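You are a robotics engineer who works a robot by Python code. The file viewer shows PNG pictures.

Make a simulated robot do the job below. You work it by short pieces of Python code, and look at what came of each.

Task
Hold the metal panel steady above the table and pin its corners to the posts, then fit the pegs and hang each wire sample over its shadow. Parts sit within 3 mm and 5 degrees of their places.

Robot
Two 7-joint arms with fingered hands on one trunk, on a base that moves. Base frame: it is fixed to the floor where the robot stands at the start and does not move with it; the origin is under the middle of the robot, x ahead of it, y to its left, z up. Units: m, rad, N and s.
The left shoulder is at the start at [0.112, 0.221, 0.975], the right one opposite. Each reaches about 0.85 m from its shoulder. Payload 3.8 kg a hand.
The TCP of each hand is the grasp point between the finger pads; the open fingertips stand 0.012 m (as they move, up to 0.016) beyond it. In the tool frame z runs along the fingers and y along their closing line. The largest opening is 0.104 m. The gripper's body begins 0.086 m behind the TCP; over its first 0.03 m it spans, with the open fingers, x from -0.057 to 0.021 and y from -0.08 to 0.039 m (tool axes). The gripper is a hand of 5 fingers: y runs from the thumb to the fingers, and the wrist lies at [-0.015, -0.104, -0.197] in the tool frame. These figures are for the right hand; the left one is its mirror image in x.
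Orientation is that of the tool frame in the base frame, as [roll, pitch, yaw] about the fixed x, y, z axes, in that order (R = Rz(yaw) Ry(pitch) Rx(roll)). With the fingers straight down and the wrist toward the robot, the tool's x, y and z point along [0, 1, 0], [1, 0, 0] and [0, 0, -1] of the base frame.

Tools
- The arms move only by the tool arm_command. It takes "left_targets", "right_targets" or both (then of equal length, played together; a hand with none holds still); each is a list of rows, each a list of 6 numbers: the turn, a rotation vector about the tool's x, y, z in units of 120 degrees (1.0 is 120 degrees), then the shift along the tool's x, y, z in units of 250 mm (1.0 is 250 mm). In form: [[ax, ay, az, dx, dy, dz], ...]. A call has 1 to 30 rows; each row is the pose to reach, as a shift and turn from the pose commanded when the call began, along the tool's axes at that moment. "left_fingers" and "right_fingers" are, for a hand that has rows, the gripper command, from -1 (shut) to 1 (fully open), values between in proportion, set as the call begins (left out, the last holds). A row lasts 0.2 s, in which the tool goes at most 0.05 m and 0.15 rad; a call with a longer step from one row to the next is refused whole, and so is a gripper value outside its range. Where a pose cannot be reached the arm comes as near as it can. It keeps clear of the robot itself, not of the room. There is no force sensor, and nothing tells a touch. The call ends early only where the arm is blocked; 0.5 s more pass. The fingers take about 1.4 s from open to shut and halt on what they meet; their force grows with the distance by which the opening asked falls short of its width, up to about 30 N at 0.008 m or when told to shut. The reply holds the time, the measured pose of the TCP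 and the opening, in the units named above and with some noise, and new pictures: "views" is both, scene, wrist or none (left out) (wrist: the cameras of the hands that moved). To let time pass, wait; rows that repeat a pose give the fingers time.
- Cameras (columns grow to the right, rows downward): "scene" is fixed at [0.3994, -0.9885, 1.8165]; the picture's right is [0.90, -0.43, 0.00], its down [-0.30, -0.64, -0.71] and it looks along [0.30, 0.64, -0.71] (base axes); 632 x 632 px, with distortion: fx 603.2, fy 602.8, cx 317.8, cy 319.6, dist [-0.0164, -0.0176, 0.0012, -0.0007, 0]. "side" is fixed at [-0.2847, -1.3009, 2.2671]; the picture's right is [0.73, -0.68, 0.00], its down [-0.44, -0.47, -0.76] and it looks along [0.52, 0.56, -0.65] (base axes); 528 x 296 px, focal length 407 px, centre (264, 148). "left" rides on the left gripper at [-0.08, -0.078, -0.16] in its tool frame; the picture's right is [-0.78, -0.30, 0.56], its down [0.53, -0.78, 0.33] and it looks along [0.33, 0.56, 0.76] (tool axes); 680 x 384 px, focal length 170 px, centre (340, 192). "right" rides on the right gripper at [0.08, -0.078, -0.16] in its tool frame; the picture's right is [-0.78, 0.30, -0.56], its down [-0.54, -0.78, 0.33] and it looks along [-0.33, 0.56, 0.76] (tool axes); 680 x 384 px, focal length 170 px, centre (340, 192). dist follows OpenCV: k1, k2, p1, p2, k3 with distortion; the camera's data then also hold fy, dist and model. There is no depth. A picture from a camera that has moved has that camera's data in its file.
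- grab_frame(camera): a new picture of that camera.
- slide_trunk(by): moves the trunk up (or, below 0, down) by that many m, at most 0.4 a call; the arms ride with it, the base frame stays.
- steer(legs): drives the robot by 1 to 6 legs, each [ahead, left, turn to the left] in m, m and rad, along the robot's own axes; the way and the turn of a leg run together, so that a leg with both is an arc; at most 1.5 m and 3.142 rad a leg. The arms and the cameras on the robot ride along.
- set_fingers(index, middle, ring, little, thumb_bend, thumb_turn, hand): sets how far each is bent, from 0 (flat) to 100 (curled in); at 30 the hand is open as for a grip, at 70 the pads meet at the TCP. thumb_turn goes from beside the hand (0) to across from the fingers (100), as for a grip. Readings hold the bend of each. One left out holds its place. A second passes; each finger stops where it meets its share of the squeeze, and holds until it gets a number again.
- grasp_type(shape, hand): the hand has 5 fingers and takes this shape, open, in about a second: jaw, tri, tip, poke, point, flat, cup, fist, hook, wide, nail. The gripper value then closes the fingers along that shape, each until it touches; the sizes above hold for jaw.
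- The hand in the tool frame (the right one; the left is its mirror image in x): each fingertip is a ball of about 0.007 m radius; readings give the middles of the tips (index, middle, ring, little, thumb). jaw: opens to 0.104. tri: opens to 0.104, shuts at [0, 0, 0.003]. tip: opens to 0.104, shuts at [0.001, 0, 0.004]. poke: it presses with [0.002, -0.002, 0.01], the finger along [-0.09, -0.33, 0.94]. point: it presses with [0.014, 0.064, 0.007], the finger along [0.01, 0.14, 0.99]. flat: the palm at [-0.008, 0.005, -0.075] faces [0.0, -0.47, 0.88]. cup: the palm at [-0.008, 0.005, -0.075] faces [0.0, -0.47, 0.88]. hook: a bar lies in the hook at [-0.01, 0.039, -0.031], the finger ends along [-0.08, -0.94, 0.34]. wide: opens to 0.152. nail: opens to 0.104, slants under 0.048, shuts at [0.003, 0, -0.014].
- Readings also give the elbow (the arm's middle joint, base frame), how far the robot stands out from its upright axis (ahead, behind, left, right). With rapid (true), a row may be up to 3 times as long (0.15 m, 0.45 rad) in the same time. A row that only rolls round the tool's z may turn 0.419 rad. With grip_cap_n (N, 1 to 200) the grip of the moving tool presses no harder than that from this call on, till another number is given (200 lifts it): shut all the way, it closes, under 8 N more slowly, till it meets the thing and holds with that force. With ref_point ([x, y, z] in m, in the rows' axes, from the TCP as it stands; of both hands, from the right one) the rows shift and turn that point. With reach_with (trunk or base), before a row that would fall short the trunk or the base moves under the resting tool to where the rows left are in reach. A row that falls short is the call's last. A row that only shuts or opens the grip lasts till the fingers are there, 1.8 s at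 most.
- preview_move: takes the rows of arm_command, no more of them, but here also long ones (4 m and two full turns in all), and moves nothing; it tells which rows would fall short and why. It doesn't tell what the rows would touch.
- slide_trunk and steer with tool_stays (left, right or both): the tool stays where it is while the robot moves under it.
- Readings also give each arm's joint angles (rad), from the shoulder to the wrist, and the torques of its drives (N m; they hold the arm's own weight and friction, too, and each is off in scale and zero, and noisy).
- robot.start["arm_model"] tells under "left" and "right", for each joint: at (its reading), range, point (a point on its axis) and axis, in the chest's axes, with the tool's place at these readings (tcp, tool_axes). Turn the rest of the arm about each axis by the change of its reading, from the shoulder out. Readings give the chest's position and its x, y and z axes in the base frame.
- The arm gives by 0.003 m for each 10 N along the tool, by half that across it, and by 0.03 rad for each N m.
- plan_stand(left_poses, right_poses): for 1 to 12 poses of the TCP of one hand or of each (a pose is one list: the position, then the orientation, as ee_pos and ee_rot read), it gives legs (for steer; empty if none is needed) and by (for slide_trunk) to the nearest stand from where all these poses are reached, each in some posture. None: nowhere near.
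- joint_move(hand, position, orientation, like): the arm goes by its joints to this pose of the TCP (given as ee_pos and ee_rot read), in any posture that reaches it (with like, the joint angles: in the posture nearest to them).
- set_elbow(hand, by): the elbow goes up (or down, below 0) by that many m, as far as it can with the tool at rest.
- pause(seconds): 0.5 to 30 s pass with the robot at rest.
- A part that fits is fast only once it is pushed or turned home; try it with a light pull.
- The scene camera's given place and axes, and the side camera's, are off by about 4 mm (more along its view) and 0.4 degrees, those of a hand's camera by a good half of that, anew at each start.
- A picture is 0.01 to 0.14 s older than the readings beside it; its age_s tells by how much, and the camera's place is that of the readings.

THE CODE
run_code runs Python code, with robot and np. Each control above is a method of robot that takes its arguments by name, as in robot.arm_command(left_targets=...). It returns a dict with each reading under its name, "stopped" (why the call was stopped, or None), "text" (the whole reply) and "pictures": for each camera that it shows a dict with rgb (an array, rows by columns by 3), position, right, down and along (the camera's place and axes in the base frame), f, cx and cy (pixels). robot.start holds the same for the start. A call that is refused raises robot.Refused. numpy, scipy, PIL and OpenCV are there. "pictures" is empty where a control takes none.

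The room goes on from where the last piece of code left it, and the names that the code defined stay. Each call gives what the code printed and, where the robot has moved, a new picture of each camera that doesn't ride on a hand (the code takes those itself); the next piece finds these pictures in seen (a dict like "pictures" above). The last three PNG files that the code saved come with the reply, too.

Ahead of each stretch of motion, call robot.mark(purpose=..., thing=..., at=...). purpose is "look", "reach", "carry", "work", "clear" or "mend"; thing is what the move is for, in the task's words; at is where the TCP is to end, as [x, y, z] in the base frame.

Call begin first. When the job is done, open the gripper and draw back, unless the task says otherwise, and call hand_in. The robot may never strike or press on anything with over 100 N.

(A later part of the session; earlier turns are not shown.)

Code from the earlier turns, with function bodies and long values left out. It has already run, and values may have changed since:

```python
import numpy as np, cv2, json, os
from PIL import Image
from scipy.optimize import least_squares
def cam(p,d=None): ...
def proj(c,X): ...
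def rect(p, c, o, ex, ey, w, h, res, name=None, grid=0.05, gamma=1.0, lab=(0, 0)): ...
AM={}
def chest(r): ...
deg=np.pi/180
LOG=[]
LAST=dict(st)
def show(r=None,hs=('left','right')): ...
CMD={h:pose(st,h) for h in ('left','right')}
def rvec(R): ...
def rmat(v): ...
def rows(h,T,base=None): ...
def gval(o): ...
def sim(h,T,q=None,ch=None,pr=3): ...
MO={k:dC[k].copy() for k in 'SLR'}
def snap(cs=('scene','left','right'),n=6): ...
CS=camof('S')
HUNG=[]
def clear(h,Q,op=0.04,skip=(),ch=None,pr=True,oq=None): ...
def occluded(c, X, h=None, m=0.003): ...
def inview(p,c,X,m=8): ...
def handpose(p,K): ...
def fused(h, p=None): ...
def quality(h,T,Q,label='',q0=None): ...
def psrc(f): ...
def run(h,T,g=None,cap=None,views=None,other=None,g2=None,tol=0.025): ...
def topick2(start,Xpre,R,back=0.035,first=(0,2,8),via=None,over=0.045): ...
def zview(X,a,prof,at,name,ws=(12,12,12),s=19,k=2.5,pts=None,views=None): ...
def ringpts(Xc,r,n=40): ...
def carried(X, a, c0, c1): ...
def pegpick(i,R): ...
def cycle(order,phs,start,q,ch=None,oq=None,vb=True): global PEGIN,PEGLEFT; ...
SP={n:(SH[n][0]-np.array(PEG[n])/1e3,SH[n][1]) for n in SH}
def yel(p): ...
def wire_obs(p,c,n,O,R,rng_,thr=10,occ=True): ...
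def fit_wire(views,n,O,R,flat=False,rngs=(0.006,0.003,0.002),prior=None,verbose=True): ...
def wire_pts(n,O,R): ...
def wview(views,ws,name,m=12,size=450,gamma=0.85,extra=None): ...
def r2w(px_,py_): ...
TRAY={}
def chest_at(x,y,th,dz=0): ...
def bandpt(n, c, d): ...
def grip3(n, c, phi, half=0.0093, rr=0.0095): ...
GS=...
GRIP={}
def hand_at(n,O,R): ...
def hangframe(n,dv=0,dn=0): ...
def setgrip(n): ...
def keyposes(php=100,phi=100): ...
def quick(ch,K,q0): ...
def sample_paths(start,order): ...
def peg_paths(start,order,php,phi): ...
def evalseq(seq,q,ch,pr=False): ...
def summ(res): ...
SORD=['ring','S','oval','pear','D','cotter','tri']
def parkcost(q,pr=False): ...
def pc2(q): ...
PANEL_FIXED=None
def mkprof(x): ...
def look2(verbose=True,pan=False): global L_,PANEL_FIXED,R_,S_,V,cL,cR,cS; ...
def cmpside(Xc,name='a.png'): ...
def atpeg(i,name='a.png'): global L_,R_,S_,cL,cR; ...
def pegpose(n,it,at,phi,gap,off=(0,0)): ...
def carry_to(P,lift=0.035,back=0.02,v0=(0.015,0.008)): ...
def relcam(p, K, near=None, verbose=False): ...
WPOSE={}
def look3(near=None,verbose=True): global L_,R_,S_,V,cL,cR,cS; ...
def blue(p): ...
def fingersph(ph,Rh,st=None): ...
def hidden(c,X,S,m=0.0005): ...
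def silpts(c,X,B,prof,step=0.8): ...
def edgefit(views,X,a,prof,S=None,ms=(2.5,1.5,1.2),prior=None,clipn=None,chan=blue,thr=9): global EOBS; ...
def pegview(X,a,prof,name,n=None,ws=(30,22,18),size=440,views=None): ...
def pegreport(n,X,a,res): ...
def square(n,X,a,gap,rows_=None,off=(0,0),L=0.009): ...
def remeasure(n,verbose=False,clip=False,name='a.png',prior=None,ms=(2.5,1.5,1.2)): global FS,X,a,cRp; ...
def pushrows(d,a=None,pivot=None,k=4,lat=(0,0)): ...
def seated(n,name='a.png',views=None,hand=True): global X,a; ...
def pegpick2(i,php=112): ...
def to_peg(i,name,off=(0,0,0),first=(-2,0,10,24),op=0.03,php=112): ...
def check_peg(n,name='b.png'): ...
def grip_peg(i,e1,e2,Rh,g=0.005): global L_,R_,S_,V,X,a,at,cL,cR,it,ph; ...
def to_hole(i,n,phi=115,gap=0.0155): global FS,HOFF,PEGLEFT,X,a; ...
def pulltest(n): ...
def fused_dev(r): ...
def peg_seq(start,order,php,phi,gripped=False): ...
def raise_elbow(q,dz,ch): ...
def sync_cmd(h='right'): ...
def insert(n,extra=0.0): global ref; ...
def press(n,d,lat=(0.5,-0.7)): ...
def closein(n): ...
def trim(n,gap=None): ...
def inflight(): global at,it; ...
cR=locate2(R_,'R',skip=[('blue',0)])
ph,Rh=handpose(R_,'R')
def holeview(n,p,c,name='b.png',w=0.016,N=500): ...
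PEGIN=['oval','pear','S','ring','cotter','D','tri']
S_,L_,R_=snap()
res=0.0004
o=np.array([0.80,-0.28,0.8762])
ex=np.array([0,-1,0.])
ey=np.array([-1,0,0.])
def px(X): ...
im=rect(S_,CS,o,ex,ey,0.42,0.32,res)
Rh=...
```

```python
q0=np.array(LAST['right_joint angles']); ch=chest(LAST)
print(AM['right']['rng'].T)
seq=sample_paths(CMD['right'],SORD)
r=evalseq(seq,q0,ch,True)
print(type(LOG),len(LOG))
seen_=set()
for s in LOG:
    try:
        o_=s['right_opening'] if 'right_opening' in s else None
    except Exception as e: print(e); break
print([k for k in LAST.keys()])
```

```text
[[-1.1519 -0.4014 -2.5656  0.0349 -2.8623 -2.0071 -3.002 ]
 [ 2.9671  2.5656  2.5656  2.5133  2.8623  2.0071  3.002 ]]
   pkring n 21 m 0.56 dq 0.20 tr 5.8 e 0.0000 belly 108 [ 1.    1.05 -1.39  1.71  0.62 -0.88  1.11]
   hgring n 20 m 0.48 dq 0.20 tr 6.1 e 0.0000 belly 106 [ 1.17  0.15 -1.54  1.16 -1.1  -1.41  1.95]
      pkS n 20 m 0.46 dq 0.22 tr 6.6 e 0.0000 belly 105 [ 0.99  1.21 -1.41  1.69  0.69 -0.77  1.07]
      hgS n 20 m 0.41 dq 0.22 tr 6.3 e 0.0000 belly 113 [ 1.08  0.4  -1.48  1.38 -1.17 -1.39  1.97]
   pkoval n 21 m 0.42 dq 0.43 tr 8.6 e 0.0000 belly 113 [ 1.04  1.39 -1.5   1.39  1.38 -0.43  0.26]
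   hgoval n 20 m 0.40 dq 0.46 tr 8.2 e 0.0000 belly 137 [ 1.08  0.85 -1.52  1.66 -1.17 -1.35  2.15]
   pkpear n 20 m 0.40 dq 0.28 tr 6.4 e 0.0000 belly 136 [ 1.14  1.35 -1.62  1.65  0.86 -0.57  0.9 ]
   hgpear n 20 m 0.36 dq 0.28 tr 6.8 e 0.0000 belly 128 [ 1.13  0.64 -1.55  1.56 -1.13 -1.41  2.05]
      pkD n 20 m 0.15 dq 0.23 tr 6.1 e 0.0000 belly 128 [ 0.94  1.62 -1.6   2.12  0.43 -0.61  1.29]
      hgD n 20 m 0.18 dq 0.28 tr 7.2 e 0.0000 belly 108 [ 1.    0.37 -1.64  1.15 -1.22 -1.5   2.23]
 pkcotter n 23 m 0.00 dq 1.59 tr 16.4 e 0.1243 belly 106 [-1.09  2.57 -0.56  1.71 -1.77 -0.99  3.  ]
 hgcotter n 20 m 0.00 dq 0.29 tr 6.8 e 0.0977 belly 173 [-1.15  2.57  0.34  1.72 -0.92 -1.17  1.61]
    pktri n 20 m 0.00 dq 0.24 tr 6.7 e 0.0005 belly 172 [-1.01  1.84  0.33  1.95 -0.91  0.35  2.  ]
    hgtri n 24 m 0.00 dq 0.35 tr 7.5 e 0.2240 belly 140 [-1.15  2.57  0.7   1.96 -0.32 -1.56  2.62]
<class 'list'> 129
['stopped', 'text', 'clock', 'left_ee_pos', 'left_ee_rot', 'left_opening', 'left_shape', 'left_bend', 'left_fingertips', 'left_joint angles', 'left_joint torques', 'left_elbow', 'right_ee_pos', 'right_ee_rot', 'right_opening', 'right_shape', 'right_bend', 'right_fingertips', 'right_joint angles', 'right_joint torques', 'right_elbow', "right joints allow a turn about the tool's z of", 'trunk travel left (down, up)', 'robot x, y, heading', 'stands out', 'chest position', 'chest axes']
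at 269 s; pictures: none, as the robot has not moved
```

```python
print(type(LOG[0]))
rowsx=[]
for s in LOG:
    s=s if isinstance(s,dict) else s[-1]
    for h in ('left','right'):
        if h+'_fingertips' in s:
            t=np.array(s[h+'_fingertips']); rowsx.append((s[h+'_shape'],h,s[h+'_opening'],t,s[h+'_bend']))
done=set()
for sh,h,op,t,b in sorted(rowsx,key=lambda a:(a[0],a[2])):
    k=(sh,round(op/0.006))
    if k in done: continue
    done.add(k); print(sh,h,op,np.round(t[[0,1,2,4]]*1e3,1).tolist(),b)
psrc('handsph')
```

```text
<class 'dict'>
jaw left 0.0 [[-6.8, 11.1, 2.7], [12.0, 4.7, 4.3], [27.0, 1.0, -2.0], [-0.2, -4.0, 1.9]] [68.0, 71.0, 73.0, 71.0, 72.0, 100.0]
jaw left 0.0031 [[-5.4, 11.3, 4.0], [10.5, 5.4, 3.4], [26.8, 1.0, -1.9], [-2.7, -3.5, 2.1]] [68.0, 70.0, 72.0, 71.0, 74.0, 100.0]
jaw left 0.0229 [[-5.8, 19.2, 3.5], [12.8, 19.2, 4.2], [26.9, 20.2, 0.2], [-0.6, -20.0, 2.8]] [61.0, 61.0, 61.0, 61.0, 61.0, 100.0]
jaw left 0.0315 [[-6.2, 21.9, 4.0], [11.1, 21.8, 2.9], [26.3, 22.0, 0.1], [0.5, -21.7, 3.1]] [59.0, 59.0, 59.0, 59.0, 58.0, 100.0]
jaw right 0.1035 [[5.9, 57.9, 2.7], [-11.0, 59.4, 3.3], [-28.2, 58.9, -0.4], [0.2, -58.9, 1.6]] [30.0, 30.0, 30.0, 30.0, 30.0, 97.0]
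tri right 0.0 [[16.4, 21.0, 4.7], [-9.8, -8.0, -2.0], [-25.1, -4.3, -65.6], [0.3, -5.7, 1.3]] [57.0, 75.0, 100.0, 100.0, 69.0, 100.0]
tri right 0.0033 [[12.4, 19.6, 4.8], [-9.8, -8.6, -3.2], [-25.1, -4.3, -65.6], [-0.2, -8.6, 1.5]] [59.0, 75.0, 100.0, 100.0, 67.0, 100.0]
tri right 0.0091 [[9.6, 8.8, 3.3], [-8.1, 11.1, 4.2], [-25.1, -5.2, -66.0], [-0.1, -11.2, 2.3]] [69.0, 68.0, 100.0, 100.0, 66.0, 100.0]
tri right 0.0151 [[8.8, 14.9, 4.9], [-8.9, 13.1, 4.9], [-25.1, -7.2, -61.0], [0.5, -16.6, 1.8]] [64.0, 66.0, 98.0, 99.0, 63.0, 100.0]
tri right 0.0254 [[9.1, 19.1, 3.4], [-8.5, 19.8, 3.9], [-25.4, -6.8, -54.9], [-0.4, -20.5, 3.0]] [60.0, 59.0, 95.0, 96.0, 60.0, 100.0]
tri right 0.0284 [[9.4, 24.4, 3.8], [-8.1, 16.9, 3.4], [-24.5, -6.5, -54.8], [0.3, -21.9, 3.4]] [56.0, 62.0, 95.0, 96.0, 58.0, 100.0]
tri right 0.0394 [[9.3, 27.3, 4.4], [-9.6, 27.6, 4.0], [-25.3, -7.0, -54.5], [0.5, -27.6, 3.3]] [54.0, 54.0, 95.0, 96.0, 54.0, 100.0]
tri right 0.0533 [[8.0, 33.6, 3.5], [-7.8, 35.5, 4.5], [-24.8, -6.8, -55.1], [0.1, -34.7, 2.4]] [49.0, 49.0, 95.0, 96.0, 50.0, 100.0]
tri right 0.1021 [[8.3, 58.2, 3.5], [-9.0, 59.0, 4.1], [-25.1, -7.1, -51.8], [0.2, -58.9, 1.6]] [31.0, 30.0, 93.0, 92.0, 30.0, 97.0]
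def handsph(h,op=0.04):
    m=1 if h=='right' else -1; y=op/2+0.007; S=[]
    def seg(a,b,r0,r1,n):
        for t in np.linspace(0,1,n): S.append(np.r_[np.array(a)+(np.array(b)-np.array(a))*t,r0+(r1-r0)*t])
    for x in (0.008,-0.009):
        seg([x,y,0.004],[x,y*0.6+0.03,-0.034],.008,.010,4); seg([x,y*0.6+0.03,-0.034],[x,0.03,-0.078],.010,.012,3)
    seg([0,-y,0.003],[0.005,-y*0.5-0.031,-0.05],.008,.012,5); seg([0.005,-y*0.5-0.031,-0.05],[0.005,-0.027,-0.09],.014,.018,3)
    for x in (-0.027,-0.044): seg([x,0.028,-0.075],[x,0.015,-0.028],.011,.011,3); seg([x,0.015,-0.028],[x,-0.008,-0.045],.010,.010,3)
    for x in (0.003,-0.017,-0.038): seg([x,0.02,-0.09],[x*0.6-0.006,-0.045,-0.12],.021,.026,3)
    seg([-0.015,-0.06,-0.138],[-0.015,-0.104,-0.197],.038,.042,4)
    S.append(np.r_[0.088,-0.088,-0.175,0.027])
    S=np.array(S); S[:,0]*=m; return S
at 269 s; pictures: none, as the robot has not moved
```

```python
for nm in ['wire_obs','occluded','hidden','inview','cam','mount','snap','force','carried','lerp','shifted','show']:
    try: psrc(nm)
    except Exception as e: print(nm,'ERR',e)
print({n:(len(SP[n][0]),np.round(SP[n][0].max(0)*1e3,1),np.round(SP[n][0].min(0)*1e3,1)) for n in SP})
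print(WPOSE,HUNG,PANEL_FIXED is None)
```

```text
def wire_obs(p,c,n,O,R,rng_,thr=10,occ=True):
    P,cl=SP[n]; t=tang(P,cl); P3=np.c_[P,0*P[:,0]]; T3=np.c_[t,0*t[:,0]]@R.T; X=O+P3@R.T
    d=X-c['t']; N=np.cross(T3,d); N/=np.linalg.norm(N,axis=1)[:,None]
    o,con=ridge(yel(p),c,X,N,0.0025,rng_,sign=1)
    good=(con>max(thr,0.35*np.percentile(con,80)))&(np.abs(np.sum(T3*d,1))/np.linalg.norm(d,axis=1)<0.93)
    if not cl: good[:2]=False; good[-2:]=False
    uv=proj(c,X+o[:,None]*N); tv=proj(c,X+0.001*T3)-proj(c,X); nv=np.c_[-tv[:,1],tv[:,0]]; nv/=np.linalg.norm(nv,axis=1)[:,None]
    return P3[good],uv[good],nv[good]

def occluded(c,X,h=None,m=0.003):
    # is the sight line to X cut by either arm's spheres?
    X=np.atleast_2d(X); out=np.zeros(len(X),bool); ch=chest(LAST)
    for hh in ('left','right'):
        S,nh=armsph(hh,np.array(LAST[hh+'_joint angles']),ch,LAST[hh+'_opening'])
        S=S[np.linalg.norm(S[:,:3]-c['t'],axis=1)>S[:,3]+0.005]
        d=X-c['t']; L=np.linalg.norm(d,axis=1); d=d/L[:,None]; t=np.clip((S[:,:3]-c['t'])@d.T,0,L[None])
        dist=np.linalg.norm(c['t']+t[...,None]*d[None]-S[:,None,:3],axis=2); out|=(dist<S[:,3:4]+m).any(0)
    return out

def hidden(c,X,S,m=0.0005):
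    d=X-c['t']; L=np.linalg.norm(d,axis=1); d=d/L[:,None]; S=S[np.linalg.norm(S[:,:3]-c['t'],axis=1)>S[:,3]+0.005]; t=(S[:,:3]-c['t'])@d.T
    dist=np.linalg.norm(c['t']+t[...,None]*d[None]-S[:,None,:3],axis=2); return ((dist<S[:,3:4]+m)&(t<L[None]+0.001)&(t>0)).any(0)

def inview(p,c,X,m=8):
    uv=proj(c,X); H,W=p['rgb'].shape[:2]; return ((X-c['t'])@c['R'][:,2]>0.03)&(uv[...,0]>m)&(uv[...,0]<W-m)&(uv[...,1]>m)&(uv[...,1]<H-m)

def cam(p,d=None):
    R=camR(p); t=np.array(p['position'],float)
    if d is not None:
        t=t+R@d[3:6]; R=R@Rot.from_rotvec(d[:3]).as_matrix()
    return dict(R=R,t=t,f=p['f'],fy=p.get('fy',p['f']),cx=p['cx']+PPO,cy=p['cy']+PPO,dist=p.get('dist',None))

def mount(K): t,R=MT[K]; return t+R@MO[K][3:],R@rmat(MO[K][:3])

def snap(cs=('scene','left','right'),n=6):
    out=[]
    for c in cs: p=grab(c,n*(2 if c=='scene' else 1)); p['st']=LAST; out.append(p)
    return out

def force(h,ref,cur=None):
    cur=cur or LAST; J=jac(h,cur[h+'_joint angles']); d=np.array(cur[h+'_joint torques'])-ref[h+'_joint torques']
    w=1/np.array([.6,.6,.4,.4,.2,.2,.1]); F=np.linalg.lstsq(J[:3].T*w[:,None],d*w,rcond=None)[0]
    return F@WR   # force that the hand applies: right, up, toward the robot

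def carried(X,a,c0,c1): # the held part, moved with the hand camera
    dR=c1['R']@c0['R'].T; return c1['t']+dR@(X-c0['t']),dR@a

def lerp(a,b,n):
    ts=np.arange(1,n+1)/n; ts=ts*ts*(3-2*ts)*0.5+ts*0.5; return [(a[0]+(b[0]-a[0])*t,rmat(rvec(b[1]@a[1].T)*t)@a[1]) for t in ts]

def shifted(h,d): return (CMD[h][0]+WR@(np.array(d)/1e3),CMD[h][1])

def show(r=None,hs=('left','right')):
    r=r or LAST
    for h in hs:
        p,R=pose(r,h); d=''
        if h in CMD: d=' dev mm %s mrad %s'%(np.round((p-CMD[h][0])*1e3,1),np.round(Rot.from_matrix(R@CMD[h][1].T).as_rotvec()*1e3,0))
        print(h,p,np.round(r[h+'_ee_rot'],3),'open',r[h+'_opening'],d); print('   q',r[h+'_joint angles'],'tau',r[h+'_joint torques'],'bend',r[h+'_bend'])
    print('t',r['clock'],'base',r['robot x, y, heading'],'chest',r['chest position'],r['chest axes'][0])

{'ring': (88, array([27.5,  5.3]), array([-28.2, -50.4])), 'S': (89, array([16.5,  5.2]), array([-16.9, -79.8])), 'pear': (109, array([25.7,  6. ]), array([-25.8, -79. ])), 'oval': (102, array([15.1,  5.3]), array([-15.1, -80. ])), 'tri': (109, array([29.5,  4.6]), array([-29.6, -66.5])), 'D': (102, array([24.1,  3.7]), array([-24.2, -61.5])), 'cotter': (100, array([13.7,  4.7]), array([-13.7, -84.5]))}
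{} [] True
at 269 s; pictures: none, as the robot has not moved
```

```python
src='''
INTRAY=set(SORD)
def traycam(p,K,skip=(),verbose=True):
    # hand camera pose from the wires that still lie in the tray
    c0=cam(p,MO[K]); sg=np.array([.002]*3+[.0015]*3); d=np.zeros(6)
    def mk(d): c=dict(c0); c['t']=c0['t']+d[3:]; c['R']=rmat(d[:3])@c0['R']; return c
    for rg in (0.006,0.003,0.002):
        c=mk(d); ob=[]
        for n in INTRAY:
            if n in skip: continue
            O,R=TRAY[n]
            if not inview(p,c,wire_pts(n,O,R),4).any(): continue
            Q,U,N=wire_obs(p,c,n,O,R,rg); X=O+Q@R.T
            if len(X)<4: continue
            ok=inview(p,c,X,4)&~occluded(c,X,m=0.0005); ob.append((X[ok],U[ok],N[ok]))
        X,U,N=[np.concatenate(a) for a in zip(*ob)]
        s=least_squares(lambda d:np.r_[d/sg,np.sum((proj(mk(d),X)-U)*N,1)/0.5],d,loss='cauchy',x_scale=0.001,max_nfev=10); d=s.x
    if verbose: print('traycam',K,[len(o[0]) for o in ob],np.round(d*1e3,1),'res %.2f'%(np.median(np.abs(s.fun[6:]))*0.5))
    p['c']=mk(d); return p['c']

def preop(n): return min(GRIP[n][2]+0.015,0.104)

def path_to_sample(n,first,via=None,up=0.017,back=0.03,over=0.03):
    pk,R=hand_at(n,*TRAY[n]); return topick2(CMD['right'],pk+[0,0,up],R,first=first,back=back,over=over,via=via)

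def check_path(T,op,skip=(),k=3):
    Q=sim('right',T,pr=0); quality('right',T,Q); c=clear('right',Q[k:],op,skip)
    r=robot.preview_move(right_targets=rows('right',T[:30])); print(r['text'][:200]); return c,r['text'].startswith('every row')

def atsample(n,name='a.png'):
    global S_,L_,R_,cR,ph,Rh
    S_,L_,R_=snap(); cR=traycam(R_,'R'); ph,Rh=handpose(R_,'R'); pf,Rf=fused('right',R_)
    O,R=fit_wire([(R_,cR,1)],n,*TRAY[n],flat=True,rngs=(0.003,0.002),prior=lambda O,R:np.array([(O[2]-0.8762)/0.0001])); print('vs tray',np.round((O-TRAY[n][0])*1e3,1),'yaw %.1f'%(rvec(R@TRAY[n][1].T)[2]/deg))
    pk,Rk=hand_at(n,O,R); print('to go (cam)',np.round((pk-ph)*1e3,1),'(fused)',np.round((pk-pf)*1e3,1),'turn',np.round(rvec(Rk@Rh.T)*1e3))
    print('tips',np.round(np.array(LAST['right_fingertips'])[[0,1,4]]*1e3,1).tolist())
    wview([(R_,cR,1),(S_,CS,1)],[(n,O,R)],name,m=25,size=500,extra=ph+np.array(LAST['right_fingertips'])[[0,1,4]]@Rh.T)
    return (pk-ph)*0.75+(pk-pf)*0.25,Rk@Rh.T
'''
import linecache
def define(src,_n=[0]):
    _n[0]+=1; fn='mysrc%d'%_n[0]; linecache.cache[fn]=(len(src),None,src.splitlines(True),fn); exec(compile(src,fn,'exec'),globals())
define(src)
T=path_to_sample('ring',(-2,0,10,24)); print(check_path(T,preop('ring')))
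print(np.round([t[0] for t in T],3))
```

```text
n 22 end [ 1.02  1.07 -1.37  1.74  0.65 -0.92  1.09] margin 0.53 maxdq 0.20 travel 5.9 min|j6| 0.92 err 0.0000 elbow [ 0.38 -0.59  1.19]
clear mm: table 24@18, PD 24@6, panel 27@0, Ptri 27@0, NBR 33@14, rack 39@3
every row is in reach
right fingertips at the last pose, as now bent (base frame): [[0.726, -0.353, 0.892], [0.726, -0.371, 0.892], [0.711, -0.386, 0.962], [0.709, -0.398, 0.966], [0.704, -0.362, 0.89
(np.float64(0.02418900277215532), True)
[[ 0.825 -0.08   1.089]
 [ 0.823 -0.08   1.089]
 [ 0.813 -0.079  1.089]
 [ 0.799 -0.079  1.089]
 [ 0.796 -0.079  1.089]
 [ 0.784 -0.078  1.089]
 [ 0.767 -0.092  1.081]
 [ 0.762 -0.115  1.068]
 [ 0.758 -0.137  1.055]
 [ 0.754 -0.159  1.043]
 [ 0.75  -0.181  1.03 ]
 [ 0.746 -0.203  1.017]
 [ 0.741 -0.226  1.004]
 [ 0.737 -0.248  0.992]
 [ 0.733 -0.27   0.979]
 [ 0.729 -0.292  0.966]
 [ 0.725 -0.315  0.953]
 [ 0.72  -0.337  0.94 ]
 [ 0.716 -0.358  0.924]
 [ 0.716 -0.362  0.906]
 [ 0.716 -0.362  0.898]
 [ 0.716 -0.362  0.896]]
at 269 s; pictures: scene, side
```

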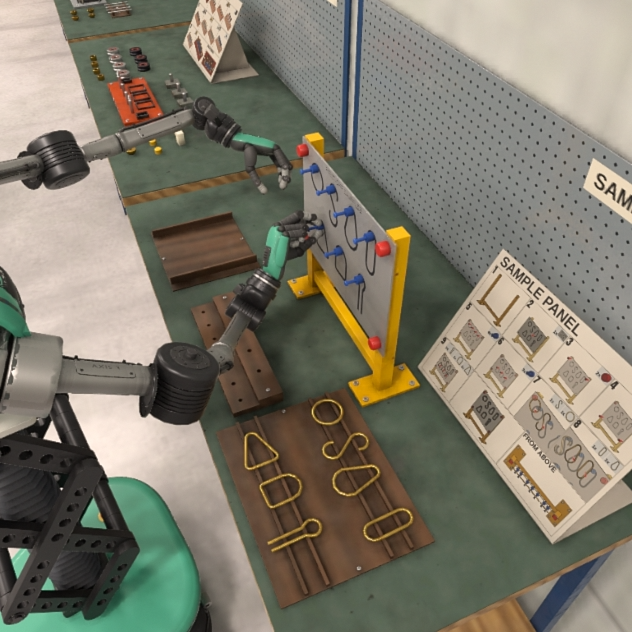

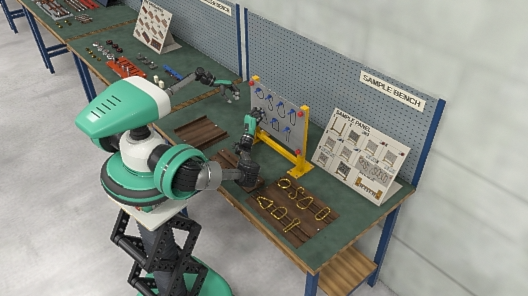

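```python
robot.mark(purpose='reach',thing='wire sample: ring',at=[float(x) for x in hand_at('ring',*TRAY['ring'])[0]])
run('right',T,g=gval(preop('ring'))); show(hs=('right',))
err,dR=atsample('ring')
PEGAX={}
for n in PEGIN: PEGAX[n]=check_peg(n,'b.png' if n=='tri' else None)
Image.fromarray(R_['rgb'].astype(np.uint8)).resize((1360,768),Image.BICUBIC).save('c.png')
```

```text
right [ 0.7138 -0.3624  0.8955] [3.142 0.004 1.566] open 0.0737  dev mm [-2.  -0.7 -0.7] mrad [-4.  0. -5.]
   q [1.018, 1.073, -1.379, 1.745, 0.646, -0.922, 1.103] tau [12.2, 3.99, 7.37, 1.19, -0.65, 0.37, -0.02] bend [41.0, 41.0, 95.0, 97.0, 42.0, 99.0]
t 274.4 base [0.1546, -0.1506, 0.134] chest [0.1347, -0.1503, 1.2784] [0.9906, 0.1327, -0.0322]
traycam R [16, 20, 30, 37, 88] [ 0.6 -0.1 -0.4 -1.5 -1.  -0.1] res 0.10
ring n [88] res px 0.07 vs tray [-0.   0.1  0. ] yaw 0.0
to go (cam) [  2.9   1.3 -16.4] (fused) [  1.8   0.3 -16.9] turn [2. 0. 7.]
tips [[10.0, 43.9, 3.9], [-9.3, 43.5, 4.2], [-0.1, -44.9, 3.3]]
oval res 0.16 base [ 0.01 -0.11  0.4 ] axis [ 0.041 -0.013  0.999]
pear res 0.16 base [-0.45  0.19  0.22] axis [0.005 0.029 1.   ]
S res 0.19 base [-0.73  0.08  0.23] axis [0.052 0.    0.999]
ring res 0.14 base [-0.97  0.41  0.34] axis [0.033 0.007 0.999]
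cotter res 0.11 base [-0.08 -0.65  0.04] axis [ 0.005 -0.008  1.   ]
D res 0.11 base [-0.03 -0.56  0.56] axis [0.029 0.012 1.   ]
tri res 0.16 base [-0.06 -0.07  0.53] axis [0.039 0.012 0.999]
at 274 s; pictures: scene, side, a.png, b.png, c.png
```

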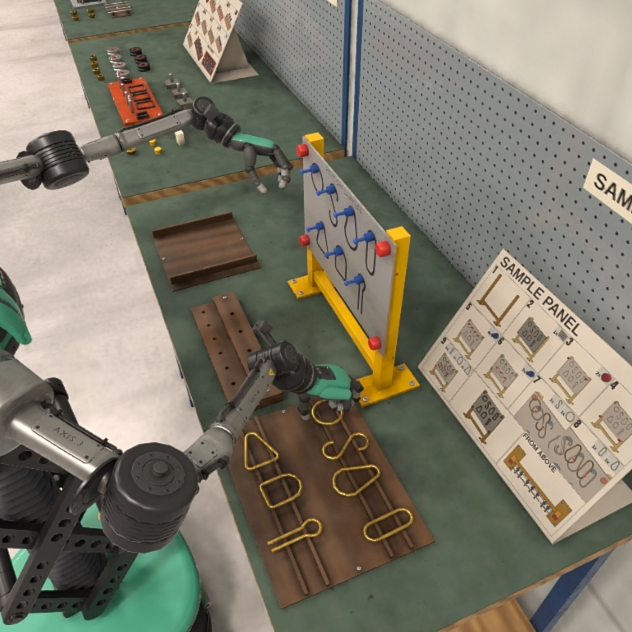

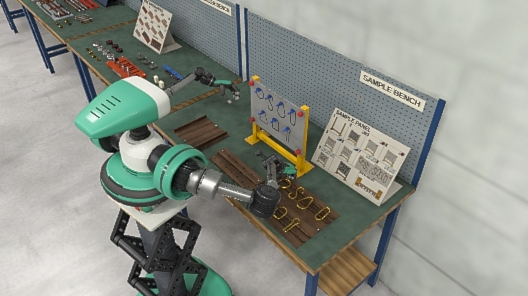

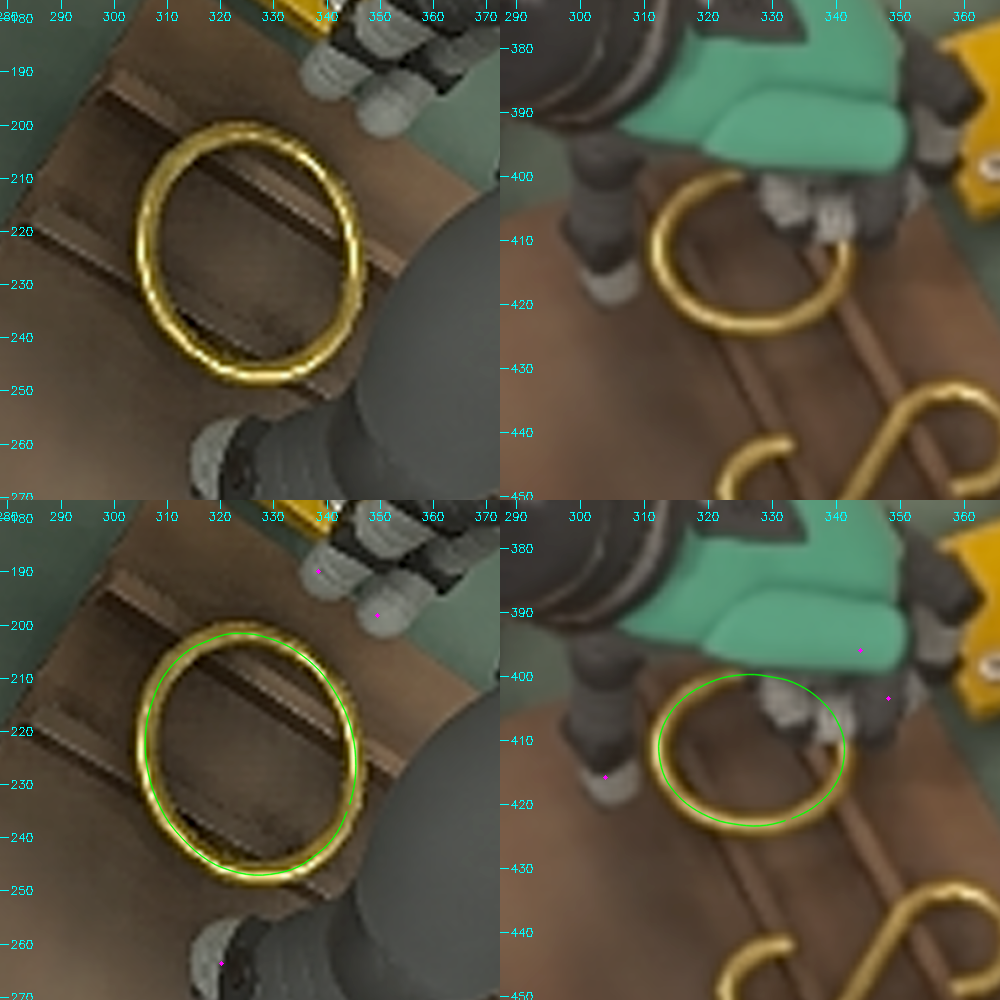

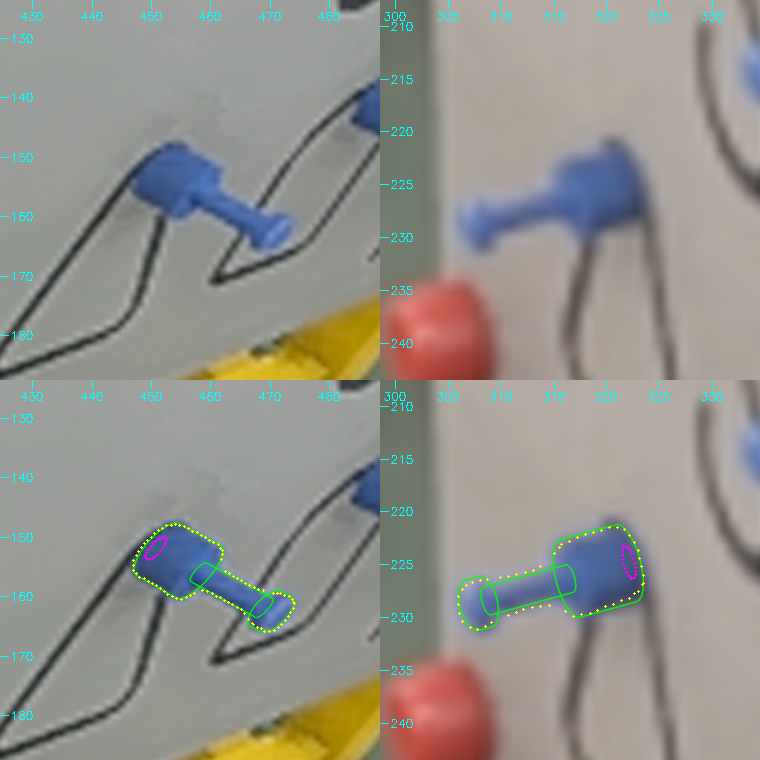

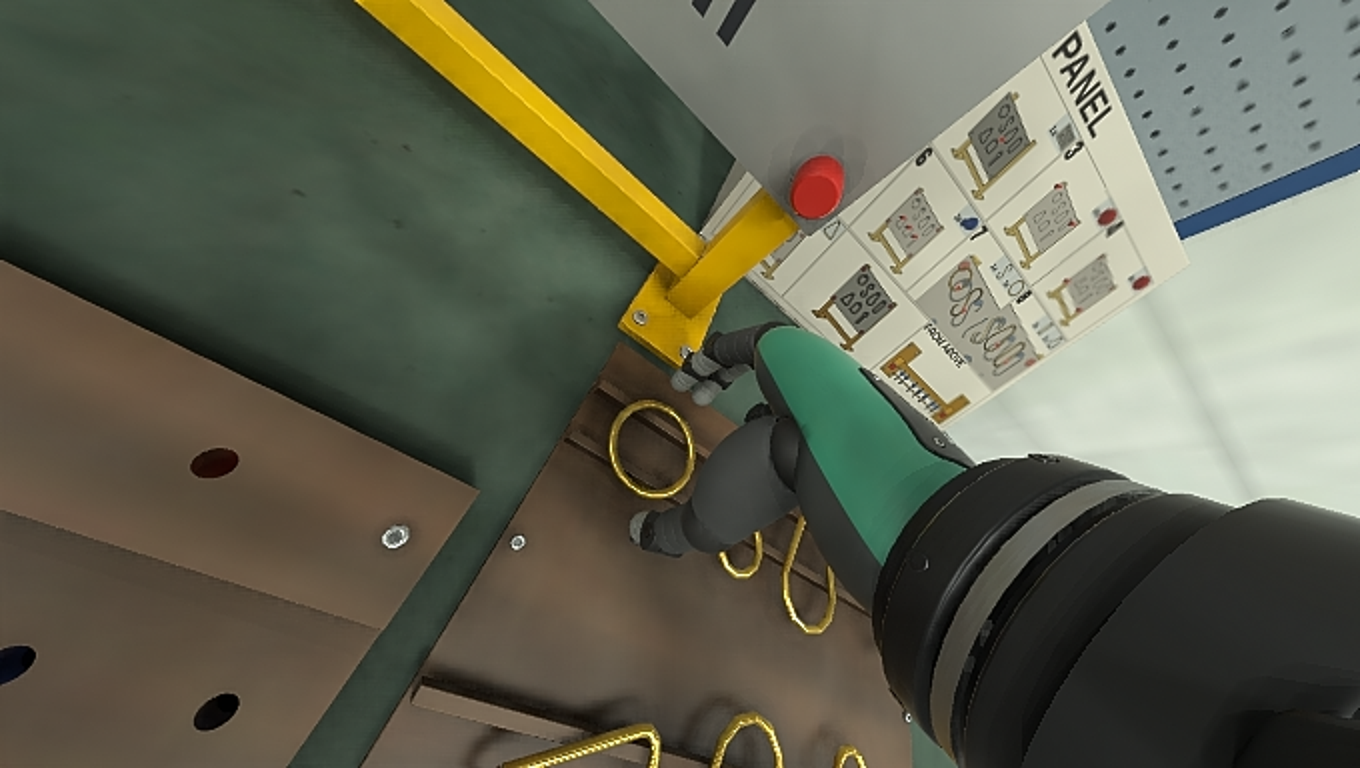

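```python
define('''
def grip_sample(n,err,dR,cap=8,sq=0.012,dz=0.0):
    global ref
    ref=dict(LAST); p,R=CMD['right']; lat=np.array([err[0],err[1],0]); ver=np.array([0,0,err[2]+dz]); w=rvec(dR)
    run('right',[(p+lat*s+ver*t,rmat(w*s)@R) for s,t in ((0.6,0.15),(1,0.5),(1,0.85),(1,1))]); print('F',np.round(force('right',ref),1))
    run('right',[CMD['right']],g=gval(GRIP[n][2]-sq),cap=cap); show(hs=('right',)); print('tips',np.round(np.array(LAST['right_fingertips'])[[0,1,4]]*1e3,1).tolist())
    held(n)

def held(n,name='a.png'):
    global S_,L_,R_,cR,ph,Rh,Ow,Rw,INH
    S_,L_,R_=snap(); cR=traycam(R_,'R',skip=(n,)) if len(INTRAY)>1 else cam(R_,MO['R']); R_['c']=cR; ph,Rh=handpose(R_,'R')
    Ow,Rw=fit_wire([(R_,cR,1),(S_,CS,0.6)],n,*TRAY[n],rngs=(0.005,0.003,0.002)); INH=((Ow-ph)@Rh,Rh.T@Rw)
    print('vs tray',np.round((Ow-TRAY[n][0])*1e3,1),'turn deg',np.round(rvec(Rw@TRAY[n][1].T)/deg,1))
    tips=ph+np.array(LAST['right_fingertips'])[[0,1,4]]@Rh.T; t=(tips-Ow)@Rw; W=np.c_[SP[n][0],0*SP[n][0][:,0]]
    print('tips in sample',np.round(t*1e3,1).tolist(),'dist',np.round([np.linalg.norm(W-x,axis=1).min()*1e3 for x in t],1))
    wview([(R_,cR,1),(S_,CS,1)],[(n,Ow,Rw)],name,m=20,size=500,extra=tips)
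''')
grip_sample('ring',err,dR)
```

```text
F [0.7 2.2 2.2]
right [ 0.7178 -0.3618  0.879 ] [3.142 0.001 1.574] open 0.0547  dev mm [-0.6 -1.1 -0.6] mrad [-3.  0. -3.]
   q [0.995, 1.047, -1.384, 1.7, 0.625, -0.887, 1.101] tau [12.75, 4.29, 7.48, 1.41, -0.52, 0.29, -0.05] bend [48.0, 49.0, 98.0, 100.0, 49.0, 100.0]
t 276.6 base [0.1546, -0.1506, 0.134] chest [0.1349, -0.1502, 1.2784] [0.9906, 0.1327, -0.0323]
tips [[9.0, 34.9, 4.2], [-9.8, 33.3, 3.4], [0.9, -35.2, 2.9]]
traycam R [33, 22] [ 0.3  0.5  0.2 -2.7 -0.3 -1.8] res 0.09
ring n [78, 48] res px 0.08 vs tray [ 1.5  0.3 -0.5] turn deg [-0.9  0.3  0. ]
tips in sample [[-8.3, 10.1, -0.9], [10.5, 8.6, -0.3], [0.1, -59.9, -0.1]] dist [6.  5.2 9.6]
at 277 s; pictures: scene, side, a.png
```

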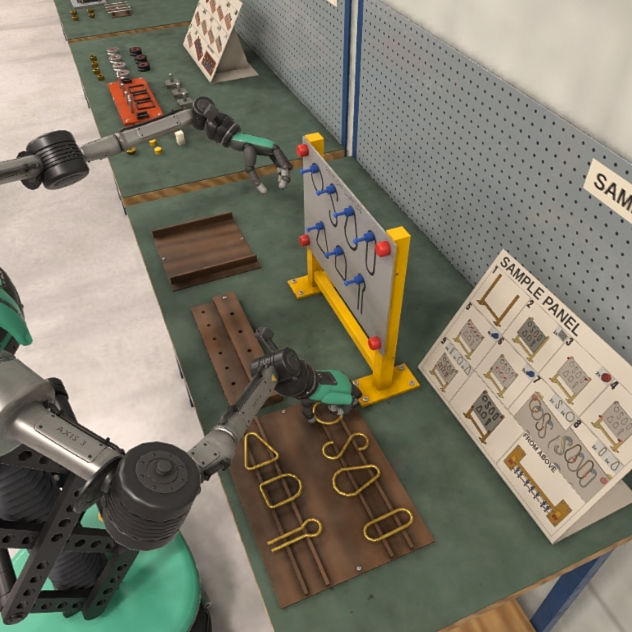

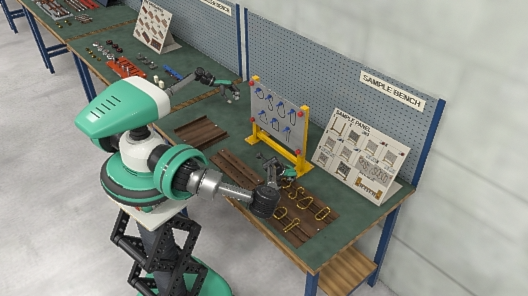

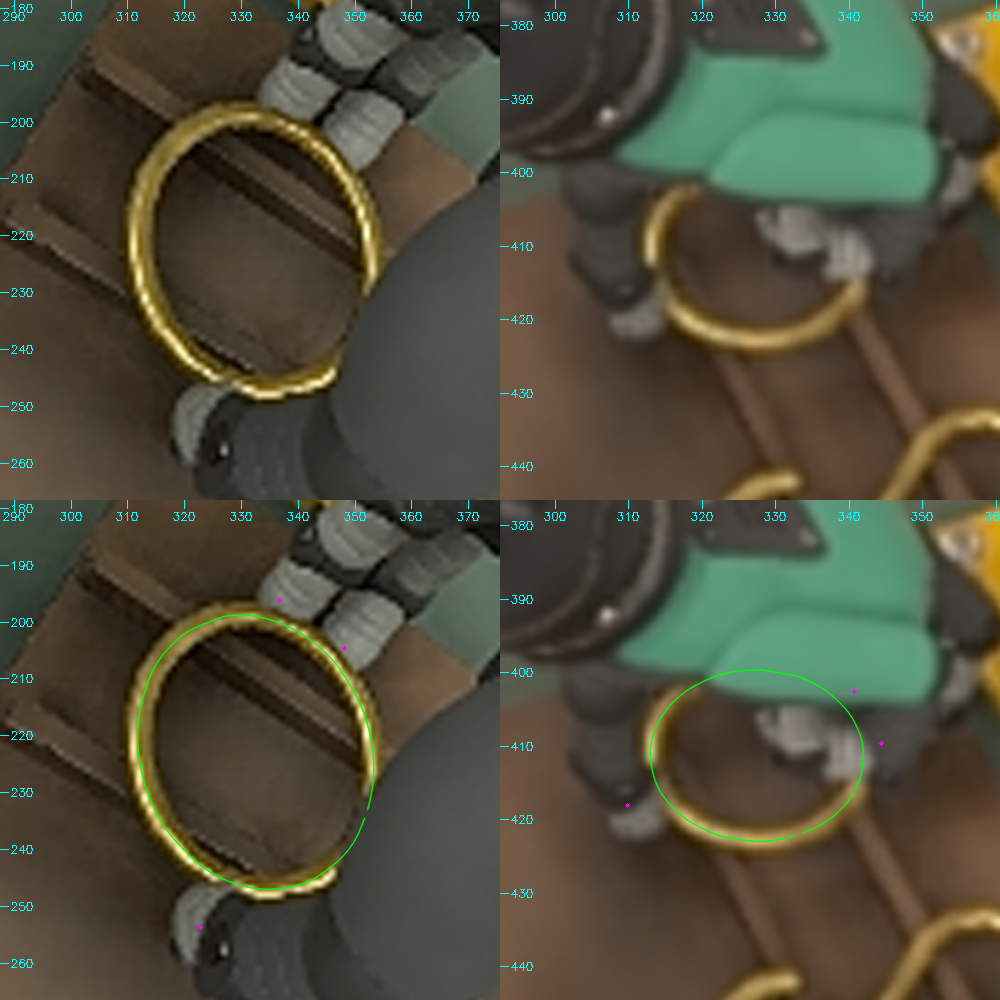

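```python
define('''
def neck(n,d=0.021):
    X,a=PEGAX[n]; return X+a*(d-(X-PW[n])@NP)/(a@NP)
def restframe(n,dv=0,dn=0,du=0):
    top=SP[n][0][:,1].max(); return neck(n)+WR@np.array([du/1e3,0.0051-top+dv/1e3,dn/1e3]),WR
def hand_for(O,R):
    Rh=R@INH[1].T; return O-Rh@INH[0],Rh
def unspin(n,O,R,Rref):
    # the ring is round: turn its frame about its centre to lie nearest to Rref
    if n!='ring': return O,R
    C=np.r_[(SP[n][0].max(0)+SP[n][0].min(0))/2,0]; M=R.T@Rref; th=np.arctan2(M[1,0]-M[0,1],M[0,0]+M[1,1]); R2=R@rmat(np.array([0,0,th])); return O+R@C-R2@C,R2
def inhand(n,name='a.png',views='R'):
    global S_,L_,R_,cR,ph,Rh,Ow,Rw,INH
    S_,L_,R_=snap(); cR=cam(R_,MO['R']); R_['c']=cR; ph,Rh=handpose(R_,'R'); old=INH
    Ow,Rw=fit_wire([(R_,cR,1)],n,ph+Rh@INH[0],Rh@INH[1],rngs=(0.005,0.003,0.002)); INH=((Ow-ph)@Rh,Rh.T@Rw)
    print('in hand',np.round(INH[0]*1e3,1),'moved',np.round((INH[0]-old[0])*1e3,1),'turned',np.round(rvec(INH[1]@old[1].T)/deg,1),'vs plan',np.round(rvec(INH[1]@GRIP[n][1])/deg,1))
    wview([(R_,cR,1),(S_,CS,1)],[(n,Ow,Rw)],name,m=20,size=500)
def carry_path(n,lift=0.04,via=None,dv=7,dn=24):
    P=hand_for(*restframe(n,dv,dn)); P=(P[0]-WR@HOFF/1e3,P[1]); p,R=CMD['right']
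    W=[CMD['right'],(p+[0,0,lift],R)]+(via or [])+[(P[0]+NP*0.025,P[1]),P]
    return sample(dense(W,0.025),v=0.045,w=0.14,v0=(0.012,0.006),v1=(0.012,0.005))
''')
HOFF=np.array([1.2,-3.4,-1.4]); INTRAY.discard('ring')
T=carry_path('ring'); print(check_path(T,0.06,k=0)); print(np.round([t[0] for t in T[:6]],3))
robot.mark(purpose='carry',thing='wire sample: ring',at=[float(x) for x in hand_for(*restframe('ring'))[0]])
run('right',T[:3]); show(hs=('right',)); inhand('ring')
```

```text
n 18 end [ 1.15  0.2  -1.52  1.3  -1.12 -1.43  1.88] margin 0.50 maxdq 0.19 travel 5.8 min|j6| 0.88 err 0.0000 elbow [ 0.47 -0.36  1.15]
clear mm: table 10@0, Pring 12@17, PD 24@9, Pcotter 31@7, PS 35@12, NTL 36@17
every row is in reach
right fingertips at the last pose, as now bent (base frame): [[0.797, -0.043, 1.226], [0.797, -0.061, 1.226], [0.733, -0.075, 1.184], [0.725, -0.086, 1.183], [0.796, -0.052, 1.15
(np.float64(0.009884507559715174), True)
[[ 0.718 -0.361  0.882]
 [ 0.718 -0.361  0.889]
 [ 0.719 -0.36   0.907]
 [ 0.721 -0.343  0.935]
 [ 0.725 -0.317  0.958]
 [ 0.73  -0.291  0.981]]
right [ 0.7169 -0.359   0.9068] [3.142 0.001 1.574] open 0.0543  dev mm [-1.6  1.1 -0.2] mrad [-3.  3. -3.]
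   q [1.056, 1.075, -1.396, 1.749, 0.674, -0.929, 1.086] tau [12.81, 3.59, 7.67, 1.07, -0.48, 0.33, -0.1] bend [48.0, 49.0, 100.0, 100.0, 49.0, 100.0]
t 277.7 base [0.1546, -0.1506, 0.134] chest [0.1346, -0.1502, 1.2784] [0.9906, 0.1327, -0.032]
ring n [74] res px 0.09 in hand [ 0.4 25.   4.3] moved [-0.4  0.2  1.2] turned [-1.3 -0.5 -0. ] vs plan [-0.9 -1.2  0.2]
at 278 s; pictures: scene, side, a.png
```

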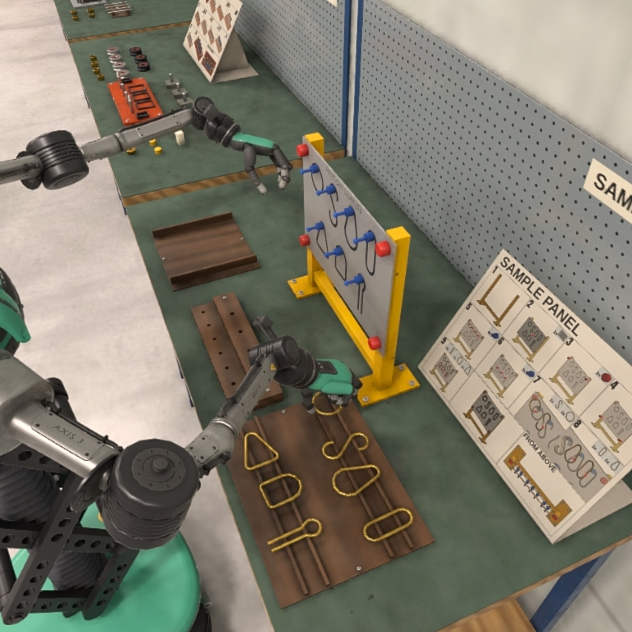

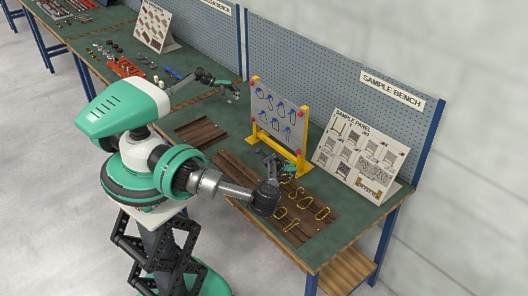

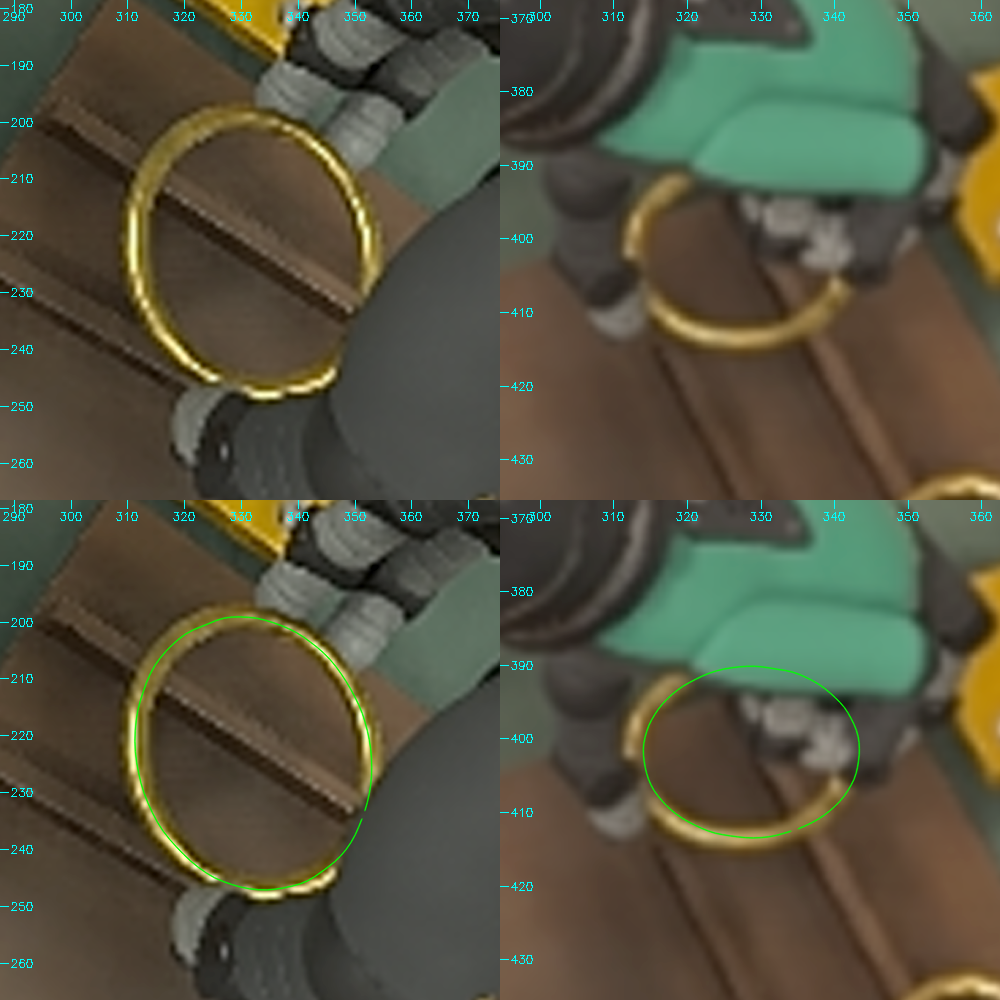

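```python
define('''
def wire_clear(n,T,skip=()):
    E=env(); W=np.c_[SP[n][0],0*SP[n][0][:,0]][::3]@INH[1].T+INH[0]; res={}
    for i,(p,R) in enumerate(T):
        S=np.c_[p+W@R.T,np.full(len(W),0.0025)]
        for k,b in E.items():
            if k in skip: continue
            v=boxd(S,*b).min()
            if k not in res or v<res[k][0]: res[k]=(v,i)
    out=sorted(res.items(),key=lambda a:a[1][0]); print('wire clear mm:',', '.join('%s %.0f@%d'%(k,v*1e3,i) for k,(v,i) in out[:5])); return out[0][1][0]
def wreport(n,O,R):
    top=SP[n][0][:,1].max(); t=(O+R@np.array([0,top,0])-neck(n))@WR*1e3-[0,5.1,0]; w=rvec(WR.T@R)/deg
    print('top wire vs rest (u,v,n)',np.round(t,1),'turn deg',np.round(w,1)); return t,w
def atpanel(n,name='a.png',rngs=(0.006,0.003,0.002)):
    global Ow,Rw,INH,ph,Rh,HOFF
    look3(PW[n]+WR@[0,-0.03,0],False); ph,Rh=handpose(R_,'R'); O0,R0=ph+Rh@INH[0],Rh@INH[1]; old=INH
    Ow,Rw=fit_wire(V,n,O0,R0,rngs=rngs); Ow,Rw=unspin(n,Ow,Rw,WR); INH=((Ow-ph)@Rh,Rh.T@Rw)
    print('hand offset',np.round((ph-CMD['right'][0])@WR*1e3,1),'in hand',np.round(INH[0]*1e3,1),'turned',np.round(rvec(INH[1]@old[1].T)/deg,1))
    wview(V,[(n,Ow,Rw)],name,m=14,size=450); return wreport(n,Ow,Rw)
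''')
wire_clear('ring',T[3:])
run('right',T[3:]); show(hs=('right',)); t,w=atpanel('ring')
```

```text
wire clear mm: Pring 12@14, NTL 30@14, PD 34@6, panel 42@14, PS 44@10
right [ 0.7939 -0.0516  1.1912] [1.563 0.004 1.538] open 0.0545  dev mm [ 0.9  0.5 -1.1] mrad [ 0. -2. -5.]
   q [1.157, 0.194, -1.532, 1.286, -1.107, -1.449, 1.874] tau [16.07, -1.5, 6.56, 2.04, -0.86, -0.35, -0.08] bend [48.0, 49.0, 100.0, 100.0, 49.0, 100.0]
t 281.1 base [0.1546, -0.1506, 0.134] chest [0.1358, -0.1499, 1.2796] [0.9906, 0.1327, -0.0318]
ring n [66, 84, 47] res px 0.12 hand offset [ 0.1 -2.  -1.4] in hand [ 1.1 24.9  3.7] turned [0.2 1.7 0. ]
top wire vs rest (u,v,n) [-1.5  8.6 23.5] turn deg [1.1 0.8 0. ]
at 281 s; pictures: scene, side, a.png
```

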